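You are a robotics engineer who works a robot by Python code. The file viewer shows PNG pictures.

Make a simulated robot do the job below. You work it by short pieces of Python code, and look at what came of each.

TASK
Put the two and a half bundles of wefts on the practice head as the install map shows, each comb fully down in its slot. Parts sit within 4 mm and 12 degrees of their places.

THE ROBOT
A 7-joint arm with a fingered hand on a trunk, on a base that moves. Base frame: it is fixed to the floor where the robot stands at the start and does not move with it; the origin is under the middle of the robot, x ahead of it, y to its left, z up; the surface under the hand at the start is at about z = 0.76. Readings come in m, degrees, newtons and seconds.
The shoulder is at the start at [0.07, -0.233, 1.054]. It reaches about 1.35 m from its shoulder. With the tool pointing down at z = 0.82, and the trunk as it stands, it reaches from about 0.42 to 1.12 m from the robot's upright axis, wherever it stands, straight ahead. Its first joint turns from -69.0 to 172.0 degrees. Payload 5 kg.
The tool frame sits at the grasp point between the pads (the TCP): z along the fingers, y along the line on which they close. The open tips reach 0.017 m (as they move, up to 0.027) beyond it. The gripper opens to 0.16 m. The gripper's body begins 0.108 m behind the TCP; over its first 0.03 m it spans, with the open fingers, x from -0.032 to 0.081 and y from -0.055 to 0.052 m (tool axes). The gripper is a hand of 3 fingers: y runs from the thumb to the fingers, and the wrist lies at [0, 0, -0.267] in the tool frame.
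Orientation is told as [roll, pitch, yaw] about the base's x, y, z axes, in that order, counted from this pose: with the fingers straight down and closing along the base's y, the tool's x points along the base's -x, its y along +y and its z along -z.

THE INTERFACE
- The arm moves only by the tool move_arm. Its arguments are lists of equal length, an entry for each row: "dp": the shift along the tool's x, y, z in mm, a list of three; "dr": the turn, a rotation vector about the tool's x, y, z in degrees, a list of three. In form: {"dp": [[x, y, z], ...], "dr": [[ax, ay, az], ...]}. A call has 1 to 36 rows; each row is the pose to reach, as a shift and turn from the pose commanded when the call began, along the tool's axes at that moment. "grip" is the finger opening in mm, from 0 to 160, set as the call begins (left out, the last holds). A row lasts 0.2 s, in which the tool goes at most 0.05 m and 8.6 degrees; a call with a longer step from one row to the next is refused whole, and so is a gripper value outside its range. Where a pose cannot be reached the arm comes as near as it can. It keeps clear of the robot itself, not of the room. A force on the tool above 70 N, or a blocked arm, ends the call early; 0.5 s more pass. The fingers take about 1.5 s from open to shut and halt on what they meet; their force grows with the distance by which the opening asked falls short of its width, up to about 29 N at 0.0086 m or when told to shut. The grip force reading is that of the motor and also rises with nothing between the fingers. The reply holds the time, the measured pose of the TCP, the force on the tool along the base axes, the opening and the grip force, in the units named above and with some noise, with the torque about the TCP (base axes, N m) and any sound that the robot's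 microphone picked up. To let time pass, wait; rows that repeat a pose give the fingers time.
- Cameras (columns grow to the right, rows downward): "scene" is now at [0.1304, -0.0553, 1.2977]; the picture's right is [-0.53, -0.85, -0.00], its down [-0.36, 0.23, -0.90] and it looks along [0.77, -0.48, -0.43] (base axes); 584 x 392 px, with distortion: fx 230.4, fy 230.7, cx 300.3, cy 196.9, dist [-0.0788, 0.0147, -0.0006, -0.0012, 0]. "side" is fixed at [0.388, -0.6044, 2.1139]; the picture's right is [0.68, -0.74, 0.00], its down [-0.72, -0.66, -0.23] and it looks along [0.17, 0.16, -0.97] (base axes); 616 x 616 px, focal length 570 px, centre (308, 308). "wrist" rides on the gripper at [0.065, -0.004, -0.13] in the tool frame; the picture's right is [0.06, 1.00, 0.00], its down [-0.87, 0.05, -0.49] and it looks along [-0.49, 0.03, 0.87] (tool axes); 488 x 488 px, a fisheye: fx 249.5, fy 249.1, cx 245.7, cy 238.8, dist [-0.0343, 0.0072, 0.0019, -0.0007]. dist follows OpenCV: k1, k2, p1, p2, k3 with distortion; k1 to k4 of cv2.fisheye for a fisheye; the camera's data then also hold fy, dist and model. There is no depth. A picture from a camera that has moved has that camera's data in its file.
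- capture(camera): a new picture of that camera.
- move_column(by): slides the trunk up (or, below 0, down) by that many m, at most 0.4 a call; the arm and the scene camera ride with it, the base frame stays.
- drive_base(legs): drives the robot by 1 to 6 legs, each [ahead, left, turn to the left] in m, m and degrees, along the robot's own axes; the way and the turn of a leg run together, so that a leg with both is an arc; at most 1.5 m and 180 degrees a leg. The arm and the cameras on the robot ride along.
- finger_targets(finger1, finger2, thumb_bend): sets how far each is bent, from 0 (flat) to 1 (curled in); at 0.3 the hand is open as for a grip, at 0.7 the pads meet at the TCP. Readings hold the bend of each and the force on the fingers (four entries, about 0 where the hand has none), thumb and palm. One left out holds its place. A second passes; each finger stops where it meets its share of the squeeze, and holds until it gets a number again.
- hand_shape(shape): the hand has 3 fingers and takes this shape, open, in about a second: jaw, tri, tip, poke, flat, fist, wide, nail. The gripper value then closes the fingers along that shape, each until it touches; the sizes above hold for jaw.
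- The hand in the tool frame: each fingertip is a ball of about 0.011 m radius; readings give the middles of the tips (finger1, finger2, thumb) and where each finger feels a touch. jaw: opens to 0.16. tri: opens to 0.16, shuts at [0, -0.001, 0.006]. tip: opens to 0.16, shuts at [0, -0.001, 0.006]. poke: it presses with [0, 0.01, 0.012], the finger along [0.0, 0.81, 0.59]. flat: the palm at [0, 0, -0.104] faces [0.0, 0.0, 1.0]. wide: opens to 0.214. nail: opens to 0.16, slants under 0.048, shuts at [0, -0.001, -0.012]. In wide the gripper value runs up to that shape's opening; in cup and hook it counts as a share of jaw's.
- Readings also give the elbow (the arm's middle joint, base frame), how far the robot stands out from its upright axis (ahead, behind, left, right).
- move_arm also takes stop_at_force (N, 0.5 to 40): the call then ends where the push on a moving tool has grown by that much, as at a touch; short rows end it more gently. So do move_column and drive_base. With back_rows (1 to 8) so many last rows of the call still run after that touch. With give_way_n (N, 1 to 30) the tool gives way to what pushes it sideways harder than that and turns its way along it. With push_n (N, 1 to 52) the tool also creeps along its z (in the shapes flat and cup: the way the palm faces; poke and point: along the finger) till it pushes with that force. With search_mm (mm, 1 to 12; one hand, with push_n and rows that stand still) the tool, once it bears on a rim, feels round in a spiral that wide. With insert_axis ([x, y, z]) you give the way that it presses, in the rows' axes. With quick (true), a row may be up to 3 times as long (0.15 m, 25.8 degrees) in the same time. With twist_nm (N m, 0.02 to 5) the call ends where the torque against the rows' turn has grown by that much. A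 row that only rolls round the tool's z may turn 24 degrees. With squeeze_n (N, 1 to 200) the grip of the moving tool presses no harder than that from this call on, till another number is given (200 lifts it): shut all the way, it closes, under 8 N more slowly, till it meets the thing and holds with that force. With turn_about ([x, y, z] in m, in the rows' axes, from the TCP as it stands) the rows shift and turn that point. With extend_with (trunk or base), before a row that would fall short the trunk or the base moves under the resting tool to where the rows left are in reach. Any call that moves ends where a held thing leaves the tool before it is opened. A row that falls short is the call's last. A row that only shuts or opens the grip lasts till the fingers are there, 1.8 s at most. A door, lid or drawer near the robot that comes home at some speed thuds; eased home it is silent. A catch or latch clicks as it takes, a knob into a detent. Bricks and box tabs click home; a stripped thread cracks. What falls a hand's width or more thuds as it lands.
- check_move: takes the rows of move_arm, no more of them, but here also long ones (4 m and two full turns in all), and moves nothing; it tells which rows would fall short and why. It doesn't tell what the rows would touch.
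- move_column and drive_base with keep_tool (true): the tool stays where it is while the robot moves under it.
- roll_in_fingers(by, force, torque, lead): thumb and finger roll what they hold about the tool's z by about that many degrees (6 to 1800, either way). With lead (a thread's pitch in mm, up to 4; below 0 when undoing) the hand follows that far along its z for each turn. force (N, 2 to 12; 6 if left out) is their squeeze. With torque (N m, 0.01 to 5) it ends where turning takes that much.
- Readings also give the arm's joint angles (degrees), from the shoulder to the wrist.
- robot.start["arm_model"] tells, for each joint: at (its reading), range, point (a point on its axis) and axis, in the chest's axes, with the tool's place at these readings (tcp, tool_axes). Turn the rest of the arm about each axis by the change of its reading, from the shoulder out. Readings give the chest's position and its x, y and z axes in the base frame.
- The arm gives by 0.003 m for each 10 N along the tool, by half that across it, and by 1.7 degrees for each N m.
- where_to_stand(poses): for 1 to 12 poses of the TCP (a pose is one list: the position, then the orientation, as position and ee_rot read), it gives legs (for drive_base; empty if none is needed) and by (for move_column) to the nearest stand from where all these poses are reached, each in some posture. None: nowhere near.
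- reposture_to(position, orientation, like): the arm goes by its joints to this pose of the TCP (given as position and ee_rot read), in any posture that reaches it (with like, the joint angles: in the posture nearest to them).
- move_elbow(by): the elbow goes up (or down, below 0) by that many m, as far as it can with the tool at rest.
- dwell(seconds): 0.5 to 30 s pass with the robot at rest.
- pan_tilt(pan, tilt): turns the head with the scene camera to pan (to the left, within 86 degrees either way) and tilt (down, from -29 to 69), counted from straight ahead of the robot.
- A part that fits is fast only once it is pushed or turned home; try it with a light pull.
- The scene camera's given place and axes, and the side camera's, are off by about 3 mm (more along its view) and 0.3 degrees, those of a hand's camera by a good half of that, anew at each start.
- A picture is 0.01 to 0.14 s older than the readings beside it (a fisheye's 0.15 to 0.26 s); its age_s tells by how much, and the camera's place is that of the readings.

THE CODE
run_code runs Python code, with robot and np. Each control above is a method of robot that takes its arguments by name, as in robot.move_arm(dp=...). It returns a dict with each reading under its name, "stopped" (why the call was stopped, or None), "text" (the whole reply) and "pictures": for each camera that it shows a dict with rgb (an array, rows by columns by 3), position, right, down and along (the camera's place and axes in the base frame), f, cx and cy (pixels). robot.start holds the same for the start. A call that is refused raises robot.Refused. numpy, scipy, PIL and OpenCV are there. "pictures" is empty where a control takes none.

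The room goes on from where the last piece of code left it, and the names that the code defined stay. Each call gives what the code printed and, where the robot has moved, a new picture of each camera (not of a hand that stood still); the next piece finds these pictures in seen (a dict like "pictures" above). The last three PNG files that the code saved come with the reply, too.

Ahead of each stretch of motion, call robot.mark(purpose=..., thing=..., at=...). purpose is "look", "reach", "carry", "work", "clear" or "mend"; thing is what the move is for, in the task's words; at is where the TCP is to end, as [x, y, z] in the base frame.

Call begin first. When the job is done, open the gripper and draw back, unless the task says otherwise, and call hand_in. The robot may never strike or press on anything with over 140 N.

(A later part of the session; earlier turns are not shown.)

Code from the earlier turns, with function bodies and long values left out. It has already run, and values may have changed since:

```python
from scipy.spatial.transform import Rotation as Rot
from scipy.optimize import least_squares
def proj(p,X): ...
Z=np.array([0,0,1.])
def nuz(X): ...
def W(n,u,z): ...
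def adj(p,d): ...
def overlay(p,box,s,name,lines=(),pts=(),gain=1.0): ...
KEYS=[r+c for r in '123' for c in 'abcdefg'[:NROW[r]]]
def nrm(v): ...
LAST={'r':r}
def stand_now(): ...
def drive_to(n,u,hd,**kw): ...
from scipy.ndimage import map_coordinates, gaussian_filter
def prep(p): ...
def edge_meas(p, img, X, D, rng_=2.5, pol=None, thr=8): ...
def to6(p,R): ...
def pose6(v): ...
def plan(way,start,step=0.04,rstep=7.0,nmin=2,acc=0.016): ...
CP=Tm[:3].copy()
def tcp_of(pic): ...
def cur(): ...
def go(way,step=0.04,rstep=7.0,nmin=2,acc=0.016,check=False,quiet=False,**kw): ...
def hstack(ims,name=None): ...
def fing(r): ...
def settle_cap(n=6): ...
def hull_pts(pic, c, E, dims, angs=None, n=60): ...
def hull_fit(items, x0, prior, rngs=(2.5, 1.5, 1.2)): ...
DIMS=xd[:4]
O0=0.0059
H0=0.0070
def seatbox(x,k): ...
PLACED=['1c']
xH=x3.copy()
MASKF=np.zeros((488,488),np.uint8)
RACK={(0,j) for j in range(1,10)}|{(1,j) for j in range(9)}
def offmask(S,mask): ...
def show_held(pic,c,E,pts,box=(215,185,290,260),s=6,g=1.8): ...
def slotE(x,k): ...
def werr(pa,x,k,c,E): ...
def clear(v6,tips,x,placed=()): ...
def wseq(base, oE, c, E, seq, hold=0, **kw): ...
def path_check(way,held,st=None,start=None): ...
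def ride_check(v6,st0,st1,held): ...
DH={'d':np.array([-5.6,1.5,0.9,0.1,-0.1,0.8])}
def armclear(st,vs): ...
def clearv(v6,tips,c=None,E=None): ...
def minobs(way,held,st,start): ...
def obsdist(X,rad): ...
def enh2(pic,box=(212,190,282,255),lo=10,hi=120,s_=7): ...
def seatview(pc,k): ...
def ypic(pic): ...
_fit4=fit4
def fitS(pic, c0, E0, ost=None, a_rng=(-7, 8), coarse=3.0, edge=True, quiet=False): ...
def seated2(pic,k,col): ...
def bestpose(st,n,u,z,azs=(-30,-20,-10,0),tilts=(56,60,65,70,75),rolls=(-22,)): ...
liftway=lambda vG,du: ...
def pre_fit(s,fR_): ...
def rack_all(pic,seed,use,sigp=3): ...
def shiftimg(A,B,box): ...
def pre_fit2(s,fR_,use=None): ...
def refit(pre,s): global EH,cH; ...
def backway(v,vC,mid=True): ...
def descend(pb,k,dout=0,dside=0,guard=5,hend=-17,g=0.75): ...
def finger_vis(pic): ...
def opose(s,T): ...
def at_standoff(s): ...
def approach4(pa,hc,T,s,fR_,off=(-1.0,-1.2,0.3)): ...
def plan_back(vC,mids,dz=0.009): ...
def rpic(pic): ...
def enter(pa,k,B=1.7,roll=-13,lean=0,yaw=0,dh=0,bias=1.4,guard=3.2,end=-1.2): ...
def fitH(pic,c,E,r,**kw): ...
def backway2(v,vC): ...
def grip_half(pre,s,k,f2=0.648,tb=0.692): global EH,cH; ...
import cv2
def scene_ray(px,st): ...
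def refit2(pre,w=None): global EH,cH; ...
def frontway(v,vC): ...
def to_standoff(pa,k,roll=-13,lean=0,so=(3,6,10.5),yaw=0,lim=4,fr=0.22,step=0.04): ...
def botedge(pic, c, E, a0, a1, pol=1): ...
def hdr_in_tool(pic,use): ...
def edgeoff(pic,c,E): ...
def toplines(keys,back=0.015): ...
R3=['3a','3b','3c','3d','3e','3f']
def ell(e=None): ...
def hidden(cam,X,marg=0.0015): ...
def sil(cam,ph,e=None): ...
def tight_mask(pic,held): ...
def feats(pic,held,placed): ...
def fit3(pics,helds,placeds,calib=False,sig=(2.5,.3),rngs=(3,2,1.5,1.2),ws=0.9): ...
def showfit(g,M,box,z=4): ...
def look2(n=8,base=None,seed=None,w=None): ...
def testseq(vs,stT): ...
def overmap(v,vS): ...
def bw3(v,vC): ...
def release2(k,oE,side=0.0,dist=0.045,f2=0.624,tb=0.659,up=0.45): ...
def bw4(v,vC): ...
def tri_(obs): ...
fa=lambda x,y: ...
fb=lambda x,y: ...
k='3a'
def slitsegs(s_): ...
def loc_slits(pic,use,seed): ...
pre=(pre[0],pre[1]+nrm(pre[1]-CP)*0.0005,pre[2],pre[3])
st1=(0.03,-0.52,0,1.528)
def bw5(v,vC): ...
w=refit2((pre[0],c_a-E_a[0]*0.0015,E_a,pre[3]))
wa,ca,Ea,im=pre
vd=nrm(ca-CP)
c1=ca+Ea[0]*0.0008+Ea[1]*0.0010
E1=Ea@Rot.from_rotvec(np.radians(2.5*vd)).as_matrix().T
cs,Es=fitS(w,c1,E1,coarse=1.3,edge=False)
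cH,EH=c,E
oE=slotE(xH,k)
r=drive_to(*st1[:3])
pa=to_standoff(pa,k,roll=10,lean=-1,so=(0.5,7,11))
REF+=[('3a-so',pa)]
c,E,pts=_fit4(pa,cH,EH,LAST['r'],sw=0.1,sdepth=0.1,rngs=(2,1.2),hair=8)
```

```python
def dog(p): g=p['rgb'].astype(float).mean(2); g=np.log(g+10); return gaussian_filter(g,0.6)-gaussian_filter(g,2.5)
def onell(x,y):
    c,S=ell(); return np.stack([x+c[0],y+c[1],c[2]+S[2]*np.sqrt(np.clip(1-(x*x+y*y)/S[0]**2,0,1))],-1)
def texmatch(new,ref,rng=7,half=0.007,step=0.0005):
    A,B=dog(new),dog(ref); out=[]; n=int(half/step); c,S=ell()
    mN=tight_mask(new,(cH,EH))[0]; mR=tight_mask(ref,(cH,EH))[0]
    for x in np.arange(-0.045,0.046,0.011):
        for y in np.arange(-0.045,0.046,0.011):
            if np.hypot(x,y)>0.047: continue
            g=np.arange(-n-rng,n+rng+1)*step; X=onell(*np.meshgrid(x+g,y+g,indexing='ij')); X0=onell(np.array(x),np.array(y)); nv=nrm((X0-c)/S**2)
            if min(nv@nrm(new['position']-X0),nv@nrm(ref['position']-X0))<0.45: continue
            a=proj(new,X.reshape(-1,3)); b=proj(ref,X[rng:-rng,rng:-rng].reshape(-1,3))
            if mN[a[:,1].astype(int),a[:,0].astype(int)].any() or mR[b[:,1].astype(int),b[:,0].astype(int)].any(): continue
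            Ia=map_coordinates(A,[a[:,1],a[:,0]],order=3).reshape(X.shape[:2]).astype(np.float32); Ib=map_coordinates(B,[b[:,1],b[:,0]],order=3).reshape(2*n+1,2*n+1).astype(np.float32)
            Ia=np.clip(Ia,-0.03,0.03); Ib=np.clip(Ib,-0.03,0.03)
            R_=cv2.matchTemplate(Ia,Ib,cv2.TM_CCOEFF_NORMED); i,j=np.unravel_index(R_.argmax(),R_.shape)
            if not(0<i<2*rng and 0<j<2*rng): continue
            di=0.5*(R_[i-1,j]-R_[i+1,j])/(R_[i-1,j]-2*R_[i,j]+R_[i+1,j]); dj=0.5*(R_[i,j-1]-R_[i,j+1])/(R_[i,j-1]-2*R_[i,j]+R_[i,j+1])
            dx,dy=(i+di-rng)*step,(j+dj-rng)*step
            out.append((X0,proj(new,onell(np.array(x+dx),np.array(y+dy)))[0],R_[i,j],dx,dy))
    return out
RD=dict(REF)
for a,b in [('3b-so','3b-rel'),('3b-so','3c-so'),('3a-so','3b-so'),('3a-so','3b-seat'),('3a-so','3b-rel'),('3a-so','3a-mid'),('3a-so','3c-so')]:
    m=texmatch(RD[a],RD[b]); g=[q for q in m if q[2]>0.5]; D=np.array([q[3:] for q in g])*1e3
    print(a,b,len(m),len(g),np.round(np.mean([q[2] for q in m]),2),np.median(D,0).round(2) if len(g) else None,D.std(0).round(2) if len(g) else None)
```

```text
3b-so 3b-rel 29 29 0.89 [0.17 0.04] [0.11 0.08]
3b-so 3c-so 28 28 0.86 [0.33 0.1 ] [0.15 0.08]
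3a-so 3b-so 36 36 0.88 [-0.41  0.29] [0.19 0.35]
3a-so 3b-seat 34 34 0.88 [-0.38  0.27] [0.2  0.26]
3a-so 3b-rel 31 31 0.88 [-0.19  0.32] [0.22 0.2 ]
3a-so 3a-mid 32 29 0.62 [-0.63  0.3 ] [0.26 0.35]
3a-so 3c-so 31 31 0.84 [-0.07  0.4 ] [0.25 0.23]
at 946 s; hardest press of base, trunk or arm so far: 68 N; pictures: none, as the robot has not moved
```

```python
TR=['3b-so','3b-seat','3b-rel','3c-so','3c-rel']
def fit5(p1,held,refs=TR,sig=(2.5,.3)):
    ms=[q for b in refs for q in texmatch(p1,RD[b]) if q[2]>0.6]; X0=np.array([q[0] for q in ms]); UV=np.array([q[1] for q in ms]); st_=0.35*np.sqrt(len(refs))
    X,D,PL,B,ph=feats(p1,held,list(PLACED)); img=prep(p1); d=np.zeros(6)
    for rg in (2,1.5,1.2):
        p=adj(p1,d); Xs,Dd=sil(p['position'],ph); XX=np.r_[X,Xs]; sg=np.r_[np.full(len(X),0.45),np.full(len(ph),1.0)]
        uv,nn,ok=edge_meas(p,img,XX,np.r_[D,Dd],rg,np.r_[PL,np.zeros(len(ph))],5)
        f=least_squares(lambda d:np.r_[(((proj(adj(p1,d),XX)-uv)*nn).sum(1)/sg)[ok],((proj(adj(p1,d),X0)-UV)/st_).ravel(),d[:3]/sig[0],d[3:]/sig[1]],d,loss='soft_l1',x_scale='jac'); d=f.x
    print('  tex',len(ms),d.round(1),'px',np.std(proj(adj(p1,d),X0)-UV).round(2)); return adj(p1,d),d
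p5,d5=fit5(pa,(cH,EH)); print(werr(pa,xH,k,cH,EH),werr(p5,xH,k,cH,EH))
p6,d6=fit5(p5,(cH,EH)); print(werr(p6,xH,k,cH,EH))
for nm in ['3b-so','3b-seat']:
    P0=list(PLACED); PLACED.remove('3b'); q,_=fit5(RD[nm],(cH,EH),[a for a in TR if a!=nm]); PLACED[:]=P0; print(nm,werr(RD[nm],xH,'3b',cH,EH),werr(q,xH,'3b',cH,EH))
```

```text
tex 159 [ 0.3  0.7  1.7  0.1 -0.1  0.1] px 0.19
[ 0.8  5.  10.2  9.8 -1.1 -0.1] [ 0.4  6.  11.8  9.9 -1.2 -0. ]
  tex 159 [-0.2 -0.   0.2  0.  -0.   0. ] px 0.2
[ 0.4  6.1 12.   9.9 -1.3 -0. ]
  tex 113 [-0.4  0.1  0.4  0.  -0.1  0. ] px 0.17
3b-so [  4.4   1.8  10.7 -12.4  -0.   -0.7] [  4.5   1.9  10.9 -12.2  -0.1  -0.7]
  tex 127 [-0.5 -0.1  0.4  0.1 -0.2  0. ] px 0.19
3b-seat [  1.1   2.2 -14.7  -0.9  -2.6  -0.4] [  1.2   2.4 -14.5  -0.8  -2.6  -0.4]
at 946 s; hardest press of base, trunk or arm so far: 68 N; pictures: none, as the robot has not moved
```

```python
look2_e=look2
def look2(n=8,base=None,seed=None,w=None):
    p=look2_e(n,base,seed,w); q,d=fit5(p,(cH,EH) if base is None else None); DH['d']=DH['d']+d; return q
DH['d']=DH['d']+d5+d6; pa=p6
cH=0.5*(cH+c); EH=EH@Rot.from_rotvec(0.5*Rot.from_matrix(E.T@EH).as_rotvec()).as_matrix().T; print(werr(pa,xH,k,cH,EH))
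r,pb,c3,E3=enter(pa,k,B=1.9,roll=10,lean=-1,bias=0.1,dh=-0.7)
```

```text
[ 0.7  6.3 11.9  9.6 -1.4  0.7]
  clear (np.float64(4.8), '2:h3b')
t 948.1 F [-0.1  -0.57 -0.09] mean ff 12.1 12.1 tips [[26.1, 7.9], [-11.2, 3.4]] None
  head [-4.8  1.3 -1.5 -0.4  0.   0.5] step [0.4 0.3 1. ] 0.58 40 42
  tex 159 [0.7 0.6 0.8 0.  0.1 0.1] px 0.2
[ 0.9  2.3 -0.8  9.9 -0.8  0.1]
  stitch fit [-0.0055  0.0075  0.0079] [0.   0.55 0.5 ] contrast -36.7
[ 0.9  2.8 -1.  10.1 -0.7 -0.4]
at 948 s; hardest press of base, trunk or arm so far: 68 N; pictures: scene, wrist, side, a.png
```

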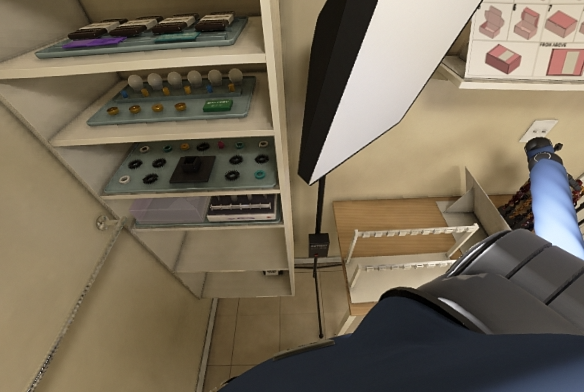

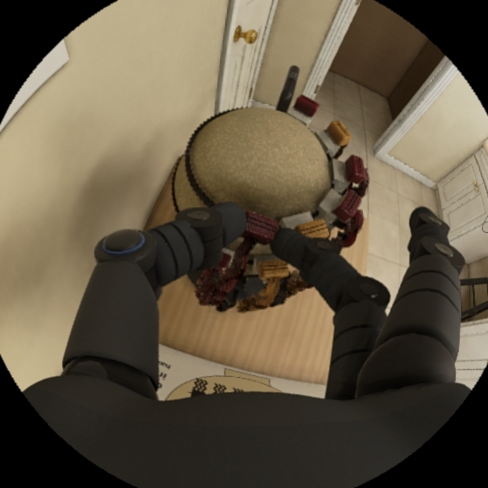

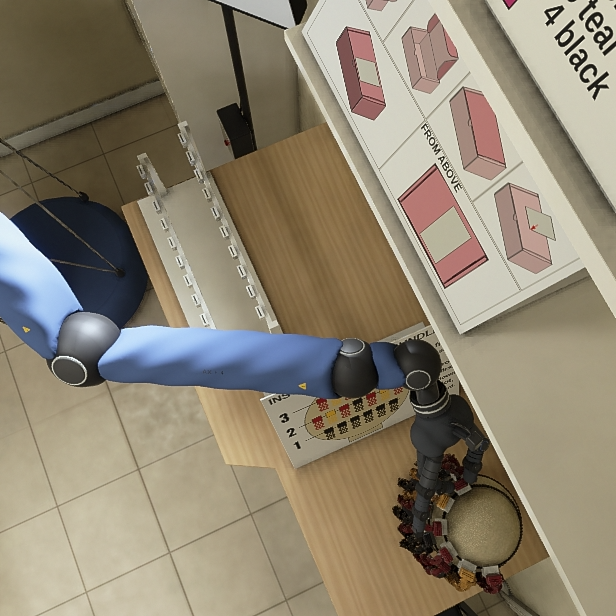

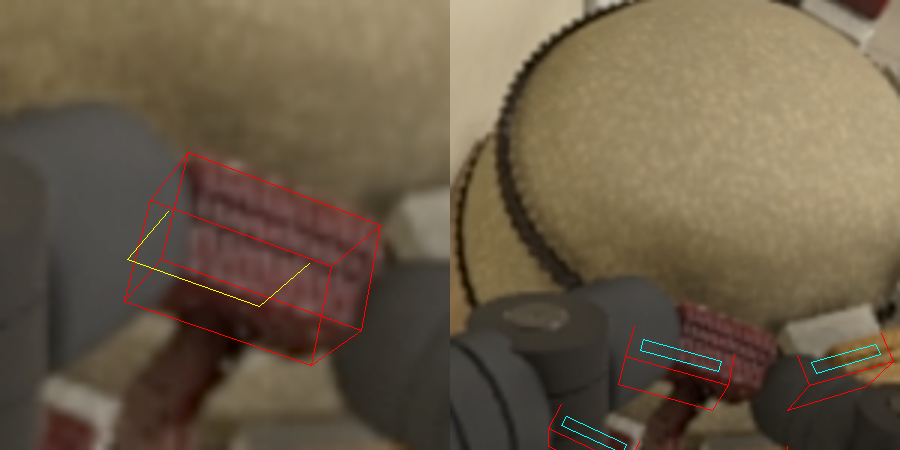

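```python
r,base,pc=descend(pb,k,dout=-0.3,dside=-0.3,guard=5,hend=-16.5)
```

```text
final roll, lean -1.2 -4.0
  clear (np.float64(3.8), '2:3a')
t 950.6 F [-0.92 -0.19  0.1 ]  ff 6.0 6.1 tips [[25.3, 6.5], [-14.2, 6.2]] stopped in row 9: the force on the tool changed by as much as was asked; the commanded pose now lies on the row's line, as far along as the tool got
  head [-4.2  3.1 -0.7 -0.   0.1  0.8] step [-0.1  1.2 -0. ] 0.31 42 45
  tex 140 [-1.4  0.8 -0.6 -0.3 -0.2  0.1] px 0.23
[  1.5   2.2 -11.3  -0.8  -3.9  -0.2]
at 951 s; hardest press of base, trunk or arm so far: 68 N; pictures: scene, wrist, side, a.png
```

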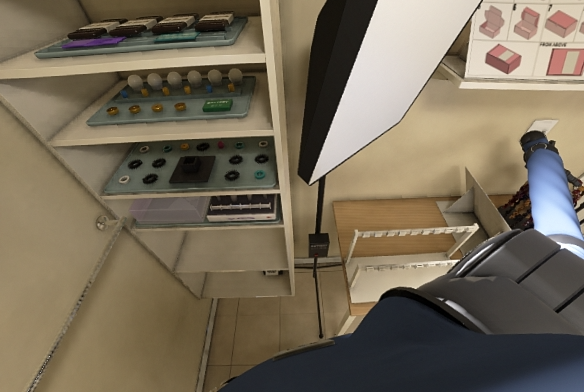

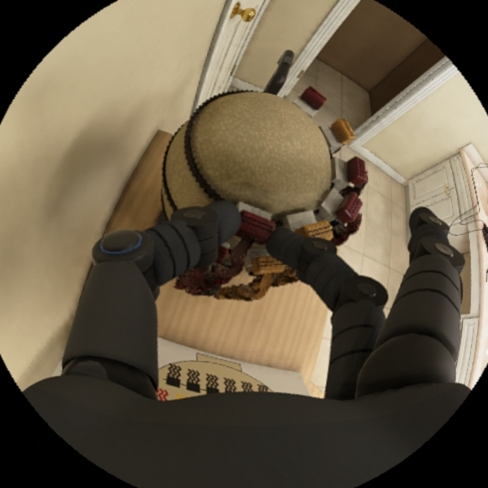

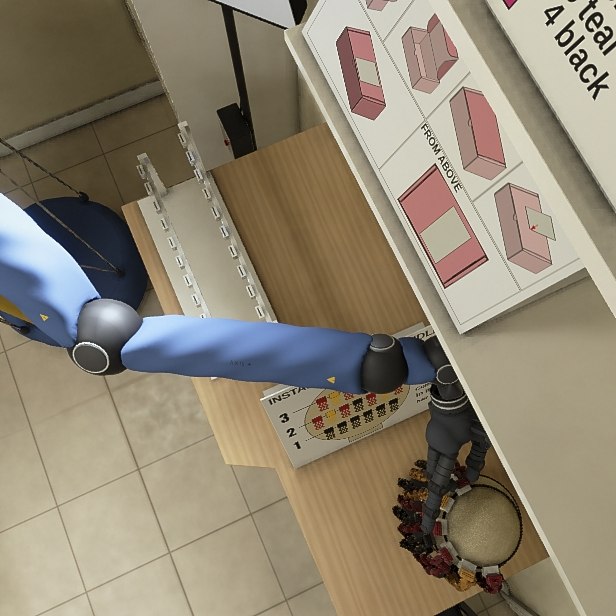

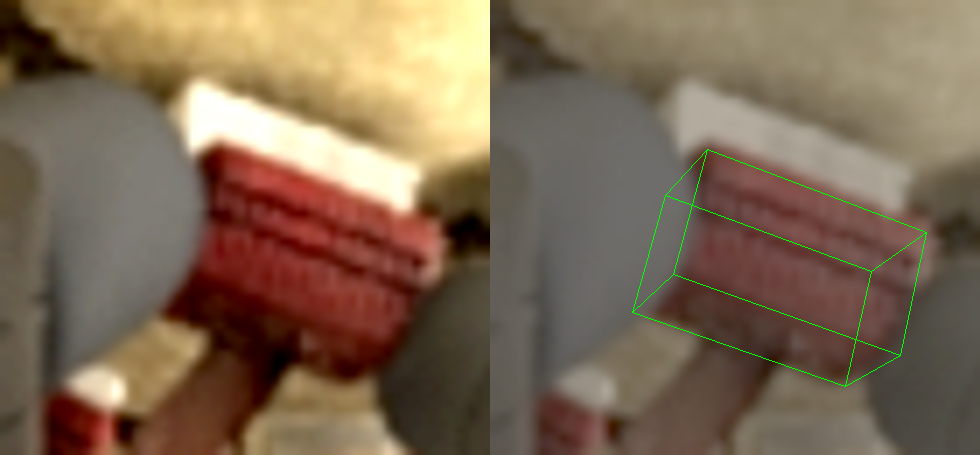

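```python
c,E,pts=_fit4(pc,cH-EH[0]*0.002,EH,r,sw=0.1,sdepth=0.1,hair=8); c,E,pts=_fit4(pc,c,E,r,sw=0.1,sdepth=0.1,rngs=(2,1.2),hair=8); print(werr(pc,xH,k,c,E)); cH,EH=c,E
e=werr(pc,xH,k,cH,EH); assert abs(e[0])<2.5
seq=[tuple(e+np.r_[d_,0,0,0]) for d_ in ([-0.2,0,-1],[-0.2,0,-2],[-0.2,0,-3],[-0.2,0,-3.8])]
r,base=wseq(tcp_of(pc),oE,cH,EH,seq,hold=2,stop_at_force=4.5)
pc=look2(); seatview(pc,k)
```

```text
held [-0.0044  0.0044  0.0081] d [-1.2  0.2 -0.5] [1.1 0. ] sd 0.69 45 balls [array([22.2,  4.4,  4.2]), array([-20.3,   2.9,   4.3])]
  held [-0.0044  0.0044  0.0081] d [ 0. -0. -0.] [0. 0.] sd 0.64 46 balls [array([22.2,  4.4,  4.2]), array([-20.3,   2.9,   4.3])]
[ -1.8   2.4 -11.8  -0.4  -3.6  -1.2]
t 952.0 F [0.11 0.73 2.46] mean ff 12.8 12.8 tips [[26.1, 7.9], [-10.9, 4.8]] None
  head [-4.5  3.7  1.1 -0.1  0.1  0.9] step [ 1.1 -0.1  2.5] 0.39 42 46
  tex 138 [-0.7  0.4 -0.2 -0.2 -0.2 -0. ] px 0.24
[ -2.9   3.4 -13.4  -0.3  -3.6  -1.3]
at 952 s; hardest press of base, trunk or arm so far: 68 N; pictures: scene, wrist, side, a.png
```

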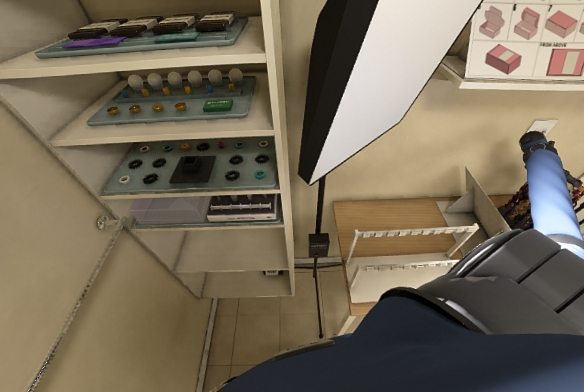

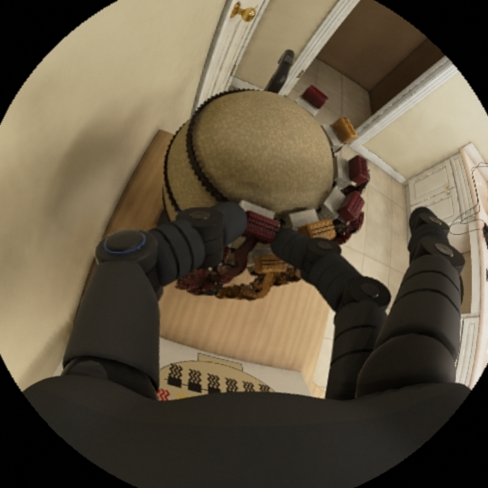

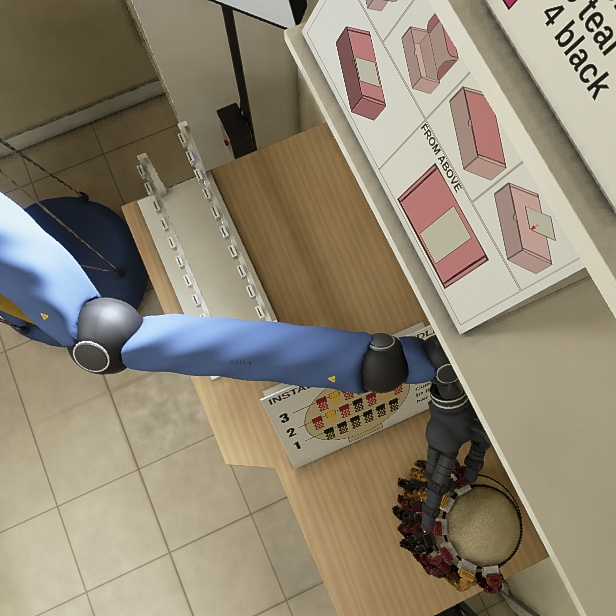

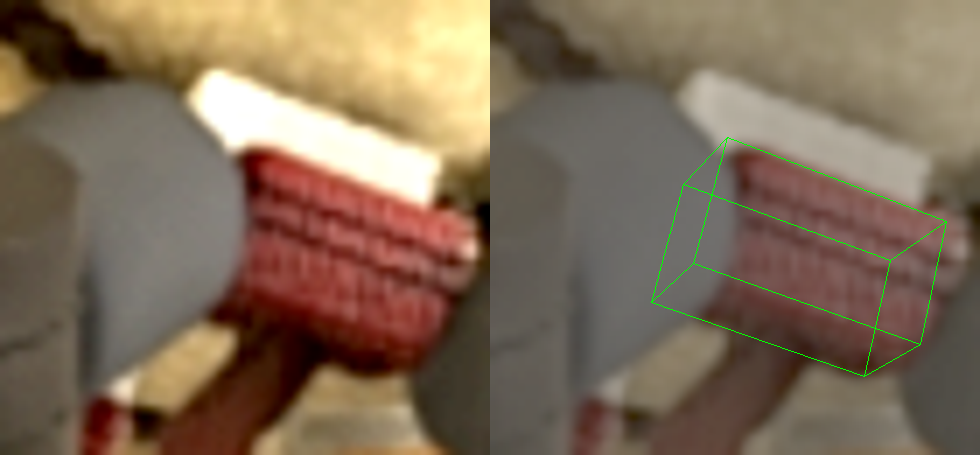

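```python
REF+=[('3a-seat',pc)]
print(clear(to6(*tcp_of(pc)),[[0.0158,0.115,-0.007],[-0.015,0.0295,0.006],[0,-0.024,0.0045]],xH,PLACED))
r=release2(k,oE,side=0,f2=0.614,tb=0.652); PLACED.append(k)
pb=look2(10,MASKF); im=seated2(pb,k,'R'); hstack([im,overlay(pb,(190,80,380,240),4,None,[],gain=1.3)]).save('a.png'); REF+=[('3a-rel',pb)]
```

```text
47.6 h3c  |   5.0 h3b  |  13.9 3a  
open [0.0, 0.0, 0.1, 0.0, 0.0, 0.0] [[-0.0152, 0.0286, 0.0071], [0.0001, -0.0218, 0.005]]
t 955.0 nuz [0.8181 0.5316 1.1009] F [0.0, -0.3, 0.1] w 0.1238 ff 0.0 q [-10.1, 55.1, 45.0, 66.7, -7.2, -82.8, 142.9] stop None
  head [-6.1  3.  -0.3 -0.2 -0.1  0.7] step [-0.9 -1.2 -1.2] 0.5 37 39
  tex 138 [-0.3  0.2 -0.  -0.  -0.   0. ] px 0.19
  seat 3a [-0.7  0.6  1.1] 1.4 63
at 955 s; hardest press of base, trunk or arm so far: 68 N; pictures: scene, wrist, side, a.png
```

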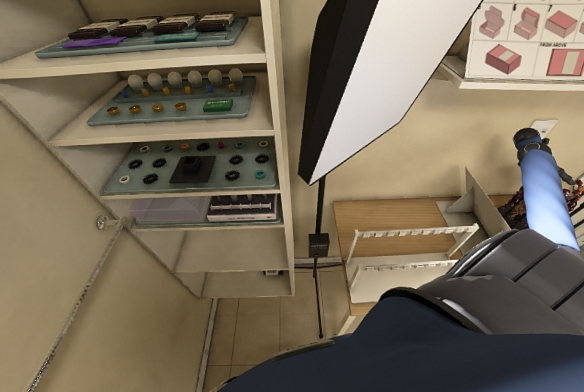

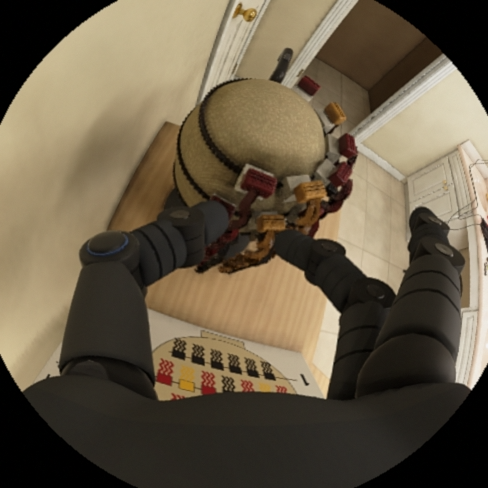

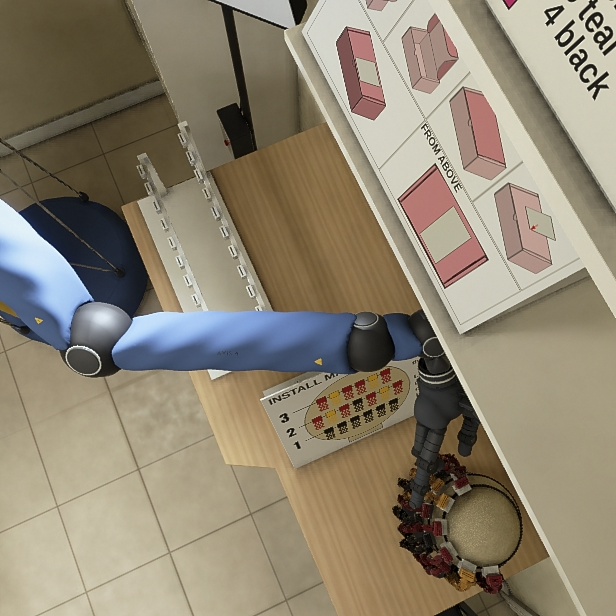

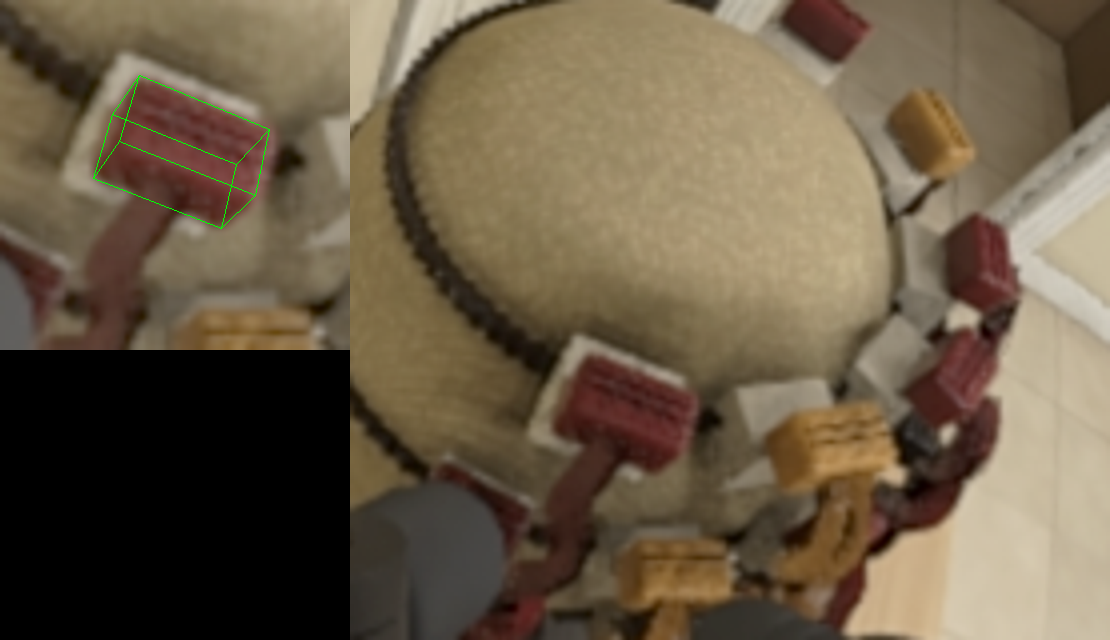

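```python
RD=dict(REF); COL={**{a:'K' for a in KEYS if a[0]=='1'},**dict(zip(['2a','2b','2c','2d','2e','2f','2g'],'RYRKRYR')),**dict(zip(R3,'RYRRYR'))}
def colimg(p,col):
    rgb=p['rgb'].astype(float); sm=rgb.sum(2)+30
    if col=='R': v=255-900*np.clip((rgb[...,0]-rgb[...,1])/sm-0.03,0,0.25)
    else: v=255-900*np.clip((rgb[...,0]-rgb[...,2])/sm-0.10,0,0.25)
    return prep({'rgb':np.stack([v]*3,-1)})
def multiseat(k_,names):
    o_,E_=slotE(xH,k_); c0=o_+np.array([0,O0,H0])@E_; items=[]
    Ef=lambda x:E_@Rot.from_rotvec(np.radians(x[3]*E_[0]+x[4]*E_[1]+x[5]*Z)).as_matrix().T
    for nm in names:
        p=RD[nm]; m=tight_mask(p,None)[0]; hp=proj(p,[c0+np.array([0,a,h])@E_ for a,h in [(.009,-.002),(.013,-.004),(.017,-.012),(.018,-.024)]]); rad=0.0075*249/np.linalg.norm(c0-p['position'])
        keep=lambda S,P,m=m,hp=hp,rad=rad:offmask(S,m)&(np.linalg.norm(S[:,None,:2]-hp,axis=2).min(1)>rad)
        items.append((colimg(p,COL[k_]),lambda x,p=p:(lambda P,rp:(P,rp+x[6]))(*hull_pts(p,c0+x[:3]*1e-3@E_,Ef(x),DIMS)),keep,12,True))
    x,f,Ms=hull_fit(items,np.zeros(7),lambda x:x/[5,5,5,6,6,6,0.7],rngs=(3,2,1.5))
    print(k_,'side,out,up mm',x[:3].round(1),'turns deg',x[3:6].round(1),'blur',x[6].round(1),'sd',np.std(f.fun).round(2),[len(m) for m in Ms])
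multiseat('3a',['3a-rel','3a-seat'])
multiseat('3b',['3b-rel','3a-rel','3a-mid','3a-seat'])
multiseat('3c',['3c-rel','3b-rel','3a-rel','3b-mid','3a-so'])
multiseat('3d',['3d-rel','3c-rel','3b-rel','3a-rel','3a-so'])
multiseat('3e',['3e-rel','3f-far','3d-rel','3c-rel','3b-rel','3a-rel'])
multiseat('3f',['3f-rel','3d-so','3d-rel','3c-rel','3b-rel','3a-rel'])
```

```text
3a side,out,up mm [0.2 0.3 0.7] turns deg [-1.7  8.1 -4.7] blur -0.6 sd 1.34 [61, 32]
3b side,out,up mm [-0.4  0.7  1.3] turns deg [ 0.8  2.  -0.1] blur -0.2 sd 1.37 [56, 49, 36, 40]
3c side,out,up mm [-0.4  1.1  1.8] turns deg [-3.9  2.7 -1.4] blur -0.6 sd 1.24 [58, 51, 38, 32, 48]
3d side,out,up mm [-0.4  0.7  1. ] turns deg [-0.9  2.1 -0.3] blur -0.3 sd 1.2 [60, 49, 29, 30, 35]
3e side,out,up mm [-0.7  0.6  0.9] turns deg [-0.9  0.8  0.2] blur -0.2 sd 1.58 [48, 62, 46, 34, 27, 27]
3f side,out,up mm [-0.7  0.   1.5] turns deg [-2.   0.4 -0.7] blur -0.5 sd 1.33 [62, 40, 28, 30, 25, 30]
at 955 s; hardest press of base, trunk or arm so far: 68 N; pictures: none, as the robot has not moved
```

```python
v0=to6(*cur()); st0=stand_now(); print(v0.round(3))
way=[[0.785,0.475,1.135,-73,50,-22],[0.68,0.455,1.15,-62,52,-22],[0.585,0.50,1.13,-48,58,-20]]
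path_check(way,False); print(minobs(way,False,st0,v0)); print(armclear(st0,plan(way,v0))); print(testseq(way,st0))
tj=[[0.015,0.091,0.006],[-0.015,0.091,0.006],[0,-0.092,0.005]]
P_=plan(way,v0); print([clearv(v_,tj) for v_ in P_[:6]])
for v_ in P_[::2]:
    p_,R_=pose6(v_); X=np.array([p_+R_@np.array(t) for t in tj]); print(nuz(X)[:,0].max().round(3),{a:round(b*1e3) for a,b in obsdist(X,0.015).items() if b<0.12})
```

```text
[  0.818   0.531   1.1   -92.051  47.013 -22.782]
  hand {'head': 19} arm [{}, {}, {}] margin [23. 32.  9. -8. -9.] best 32.0
{'head': [19, 28, 44, 65, 86, 108, 128, 145, 153, 157, 159, 160]}
 22 rackF 77 |  31 wall110 |   9 wall110 |  -7 shelf 80
every row is in reach

[(np.float64(53.9), '2:h3b'), (np.float64(60.6), '2:h3b'), (np.float64(73.3), '2:h3b'), (np.float64(91.8), '2:h3b'), (np.float64(112.1), '2:h3b'), (np.float64(134.3), '1:h3b')]
0.903 {'head': 30, 'wall': 57}
0.893 {'head': 49, 'wall': 67}
0.845 {'head': 88, 'wall': 115}
0.766 {}
0.686 {}
0.646 {}
at 955 s; hardest press of base, trunk or arm so far: 68 N; pictures: scene, wrist, side
```

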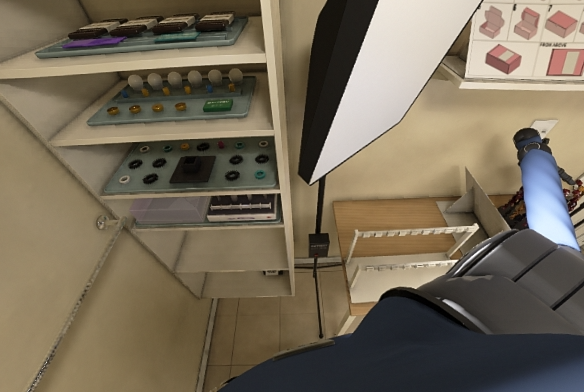

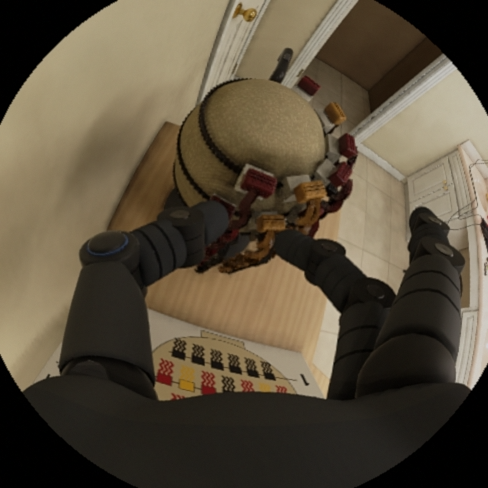

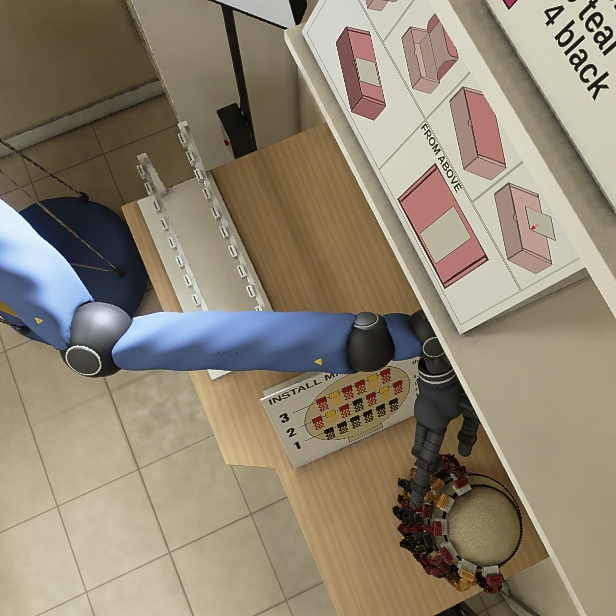

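```python
robot.mark(purpose='clear',thing='practice head with the wefts',at=[float(x) for x in W(*way[-1][:3])])
r=go(way,check=True,step=0.035,acc=0.012,grip=160); fing(r)
w=settle_cap(12); pf=adj(w,np.array([-6,2,-0.5,-0.3,0.1,0.7]))
uv=proj(pf,W(xH[0],xH[1],0.99))[0].astype(int); print(uv)
overlay(pf,(uv[0]-85,uv[1]-75,uv[0]+85,uv[1]+85),6,None,[],gain=1.5).save('a.png')
```

```text
t 958.6 nuz [0.5863 0.5022 1.1316] F [0.0, 0.7, 0.6] w 0.1593 ff 0.1 q [-20.8, 25.6, 91.2, 99.0, -46.6, -51.2, 117.3] stop None
   rows 13 err [ 0.2  3.3  1.3 -0.1  0.1 -0.1]
    {'finger forces': [0.0, 0.0, 0.0, 0.1, 0.1, 0.1], 'fingertips': [[0.0151, 0.0902, 0.0061], [-0.0151, 0.0904, 0.0059], [-0.0002, -0.0918, 0.0058]]}
[216 122]
at 959 s; hardest press of base, trunk or arm so far: 68 N; pictures: scene, wrist, side, a.png
```

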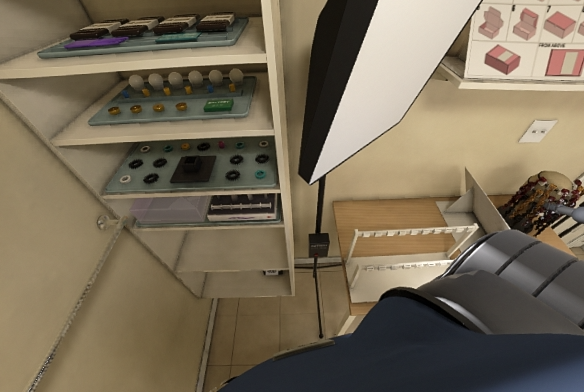

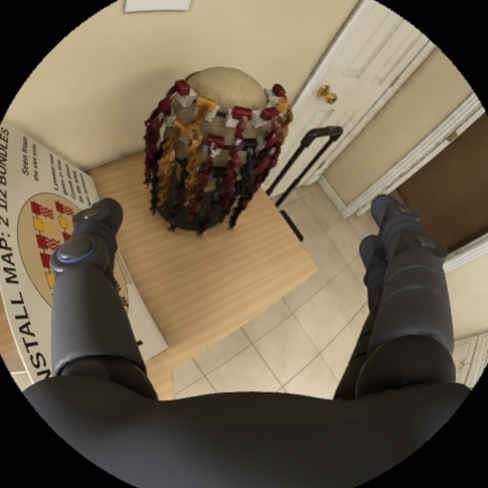

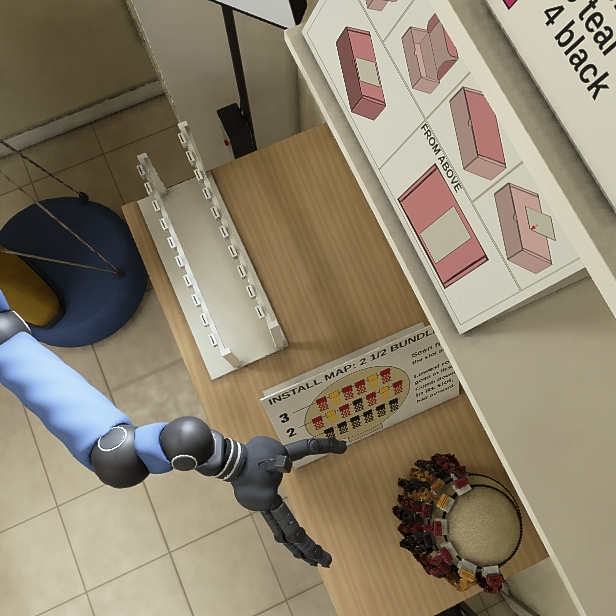

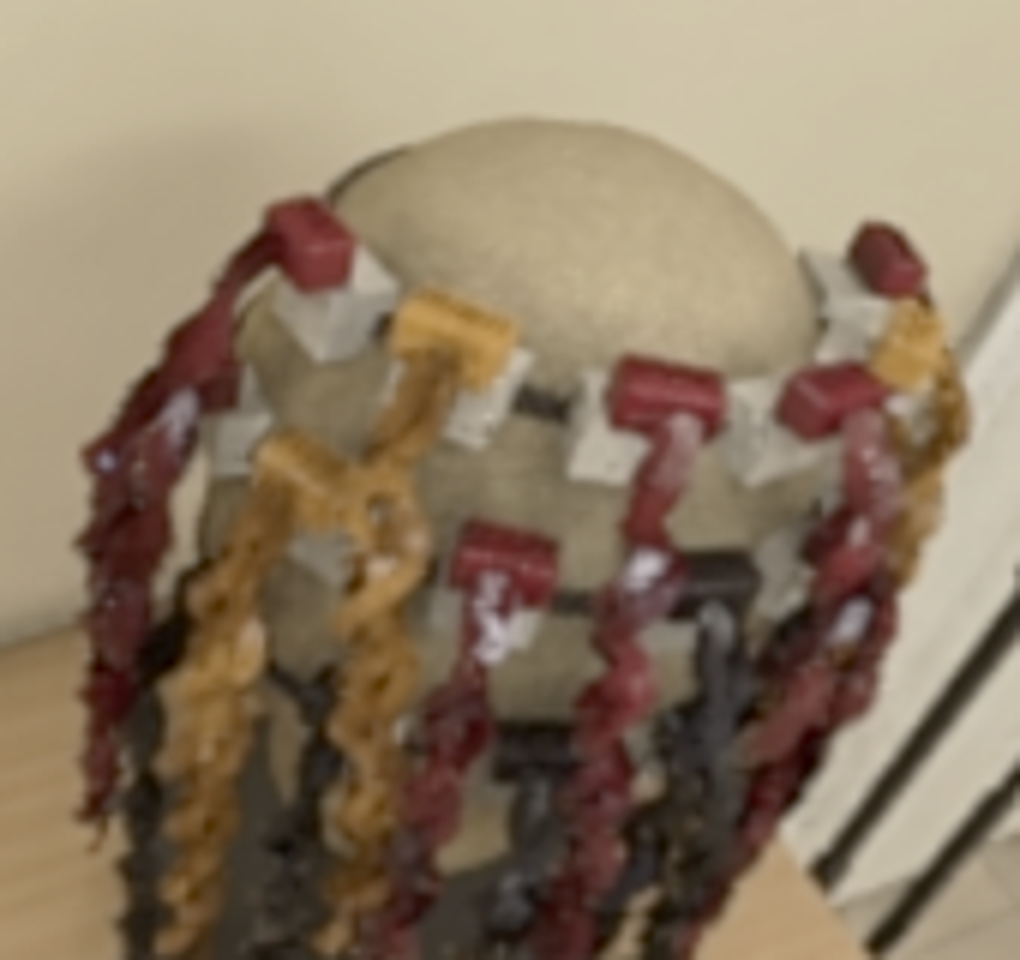

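```python
def tight_mask_far(pic,held):
    m,h=_tm(pic,None); m[:]=0; return m,h
_tm=tight_mask; tight_mask=tight_mask_far
x,f,M,g=fit3([pf],[None],[list(PLACED)],rngs=(3,2,1.5,1.2)); pf2=g[0][0]; print(x[:6].round(1),np.std(f.fun).round(2),M[0][2].sum())
tight_mask=_tm
REF+=[('final',pf2)]; RD=dict(REF)
multiseat('3a',['3a-rel','final'])
multiseat('2a',['3a-mid','3b-mid','3c-mid','3b-so','3c-so','3c-rel','3d-so'])
multiseat('2b',['3a-mid','3a-rel','3b-mid','3c-mid','3c-rel','3d-so'])
multiseat('2c',['final','3b-mid','3c-mid','3d-so','3d-rel','3e-rel'])
multiseat('2e',['3f-far','3f-seat','3f-rel'])
multiseat('2g',['3e-rel'])
def boxes(p,keys):
    return sum([list(seatbox(xH,a)) for a in keys],[])
vis=lambda p:[a for a in KEYS if nrm((p['position']-slotE(xH,a)[0])*[1,1,0])@slotE(xH,a)[1][1]>-0.1]
ims=[]
for nm in ['final','3c-mid']:
    p=RD[nm]; uv=proj(p,W(xH[0],xH[1],1.0))[0].astype(int); ims.append(overlay(p,(uv[0]-75,uv[1]-55,uv[0]+75,uv[1]+65),5,None,boxes(p,vis(p)),gain=1.7))
hstack(ims).save('a.png')
```

```text
[-0.8  0.4  0.3  0.1 -0.2 -0.1] 0.34 44
3a side,out,up mm [-0.   0.6  1.2] turns deg [ 3.8  6.5 -4.1] blur -0.5 sd 1.23 [63, 28]
2a side,out,up mm [0.1 0.7 0.8] turns deg [ 0.7 -3.9  1.8] blur -0.5 sd 1.19 [32, 26, 23, 53, 46, 41, 27]
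2b side,out,up mm [-0.2  1.3  0.7] turns deg [-7.2  3.1  2.9] blur 0.3 sd 1.94 [25, 42, 29, 28, 41, 41]
2c side,out,up mm [0.2 1.  1.2] turns deg [-1.6 -1.1  0.9] blur -0.4 sd 1.21 [32, 30, 26, 49, 39, 38]
2e side,out,up mm [0.7 1.9 2.9] turns deg [-1.7  4.   0.6] blur -0.3 sd 1.13 [49, 50, 49]
2g side,out,up mm [-1.3  0.7  1.4] turns deg [ 2.7  4.4 -1.8] blur -0.6 sd 0.61 [36]
at 959 s; hardest press of base, trunk or arm so far: 68 N; pictures: a.png
```

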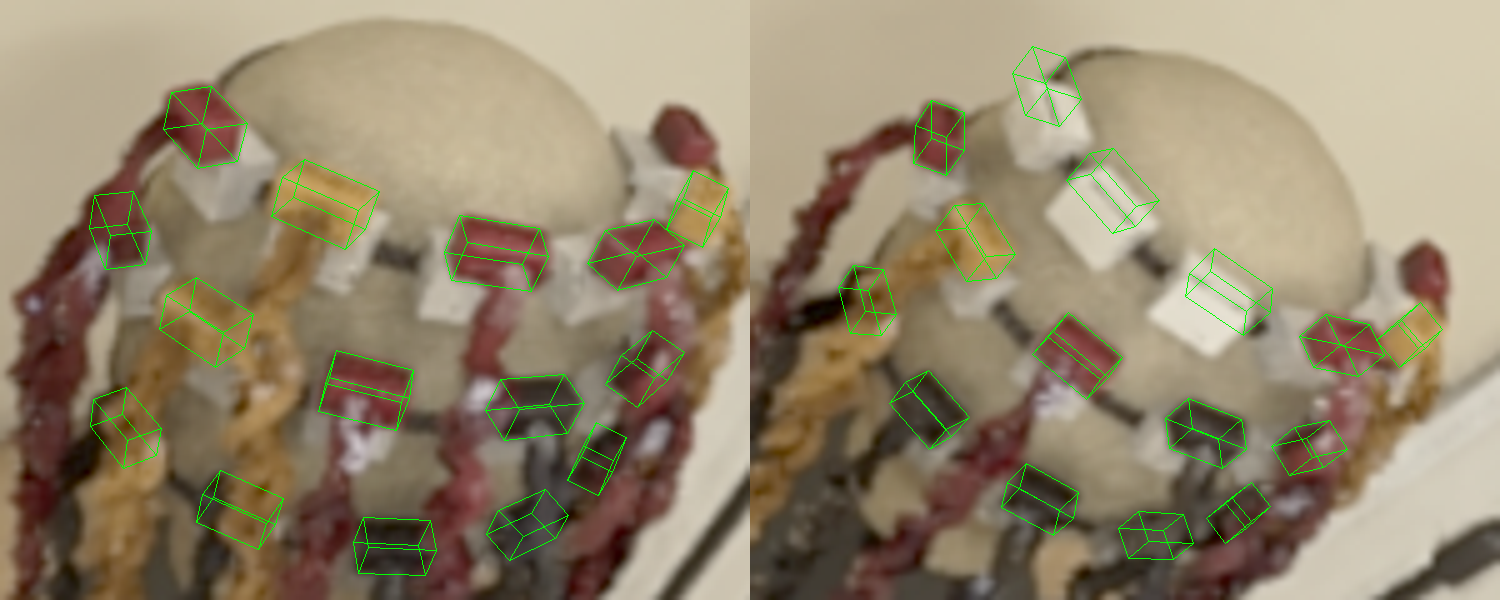

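```python
for k_,nm in [('3a','3a-rel'),('3b','3b-rel'),('3c','3c-rel'),('3d','3d-rel'),('3e','3e-rel'),('3f','3f-rel')]:
    p=RD[nm]; p_,R_=tcp_of(p); o_,E_=slotE(xH,k_); print(k_,end=''); fitS(p,R_.T@(o_+np.array([0,O0,H0])@E_-p_),E_@R_,coarse=1.5,edge=False)
ims=[]
for nm,bx in [('3f-far',(105,95,255,245)),('3e-rel',(180,130,330,280)),('3d-rel',(140,130,360,290))]:
    p=RD[nm]; ims.append(overlay(p,bx,3.3,None,boxes(p,[a for a in vis(p) if a[0]!='1']),gain=1.6))
hstack(ims).save('a.png')
print(PLACED,len(PLACED),RACK)
```

```text
3a  stitch fit [0.011 0.009 0.052] [0.  0.3 0. ] contrast -22.1
3b  stitch fit [0.0097 0.0081 0.0522] [0.  0.5 0. ] contrast -48.5
3c  stitch fit [0.0058 0.0056 0.056 ] [ 0.    0.15 -1.5 ] contrast -15.1
3d  stitch fit [0.0097 0.0081 0.0543] [ 0.    0.25 -1.  ] contrast -14.2
3e  stitch fit [0.0084 0.0081 0.0546] [0.  0.3 0.4] contrast -43.6
3f  stitch fit [-0.0036  0.0065  0.0115] [ 0.   -0.55  0.  ] contrast -24.5
['1c', '1d', '1b', '1a', '1e', '1f', '2d', '2f', '2b', '2a', '2c', '2e', '2g', '3e', '3f', '3d', '3c', '3b', '3a'] 19 set()
at 959 s; hardest press of base, trunk or arm so far: 68 N; pictures: a.png
```

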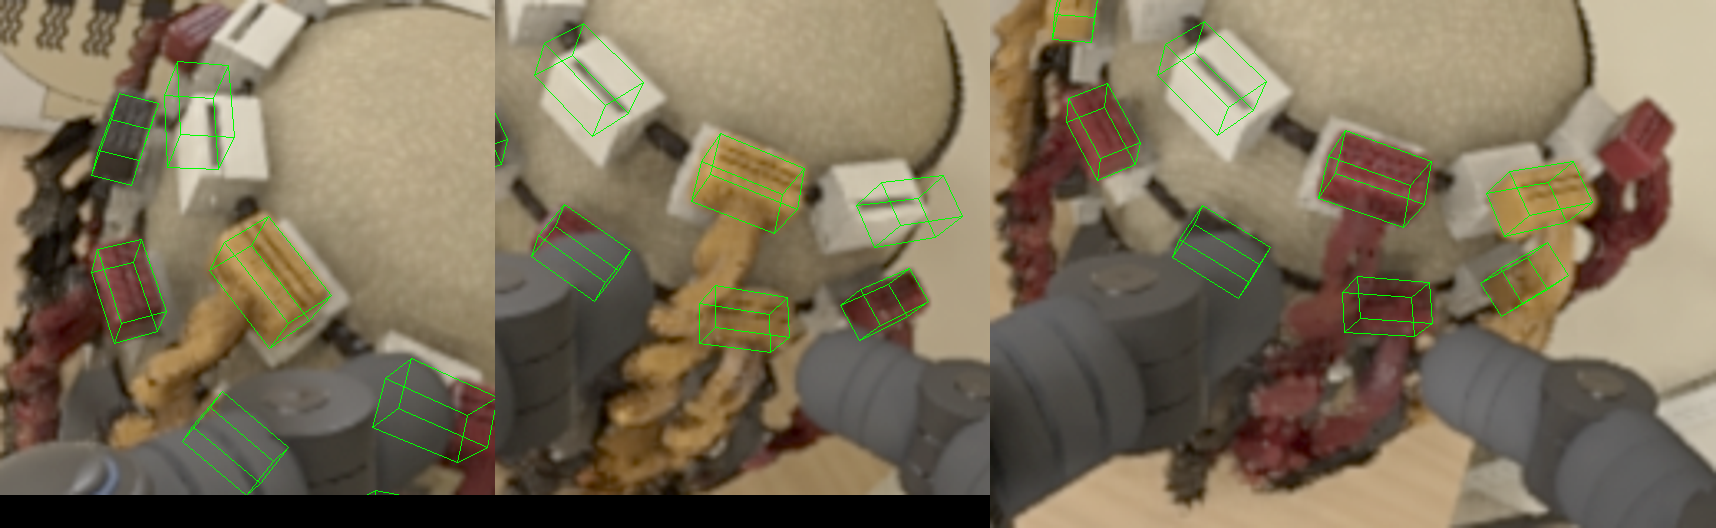

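Request:
hand_in()

```text
Handed in.
```

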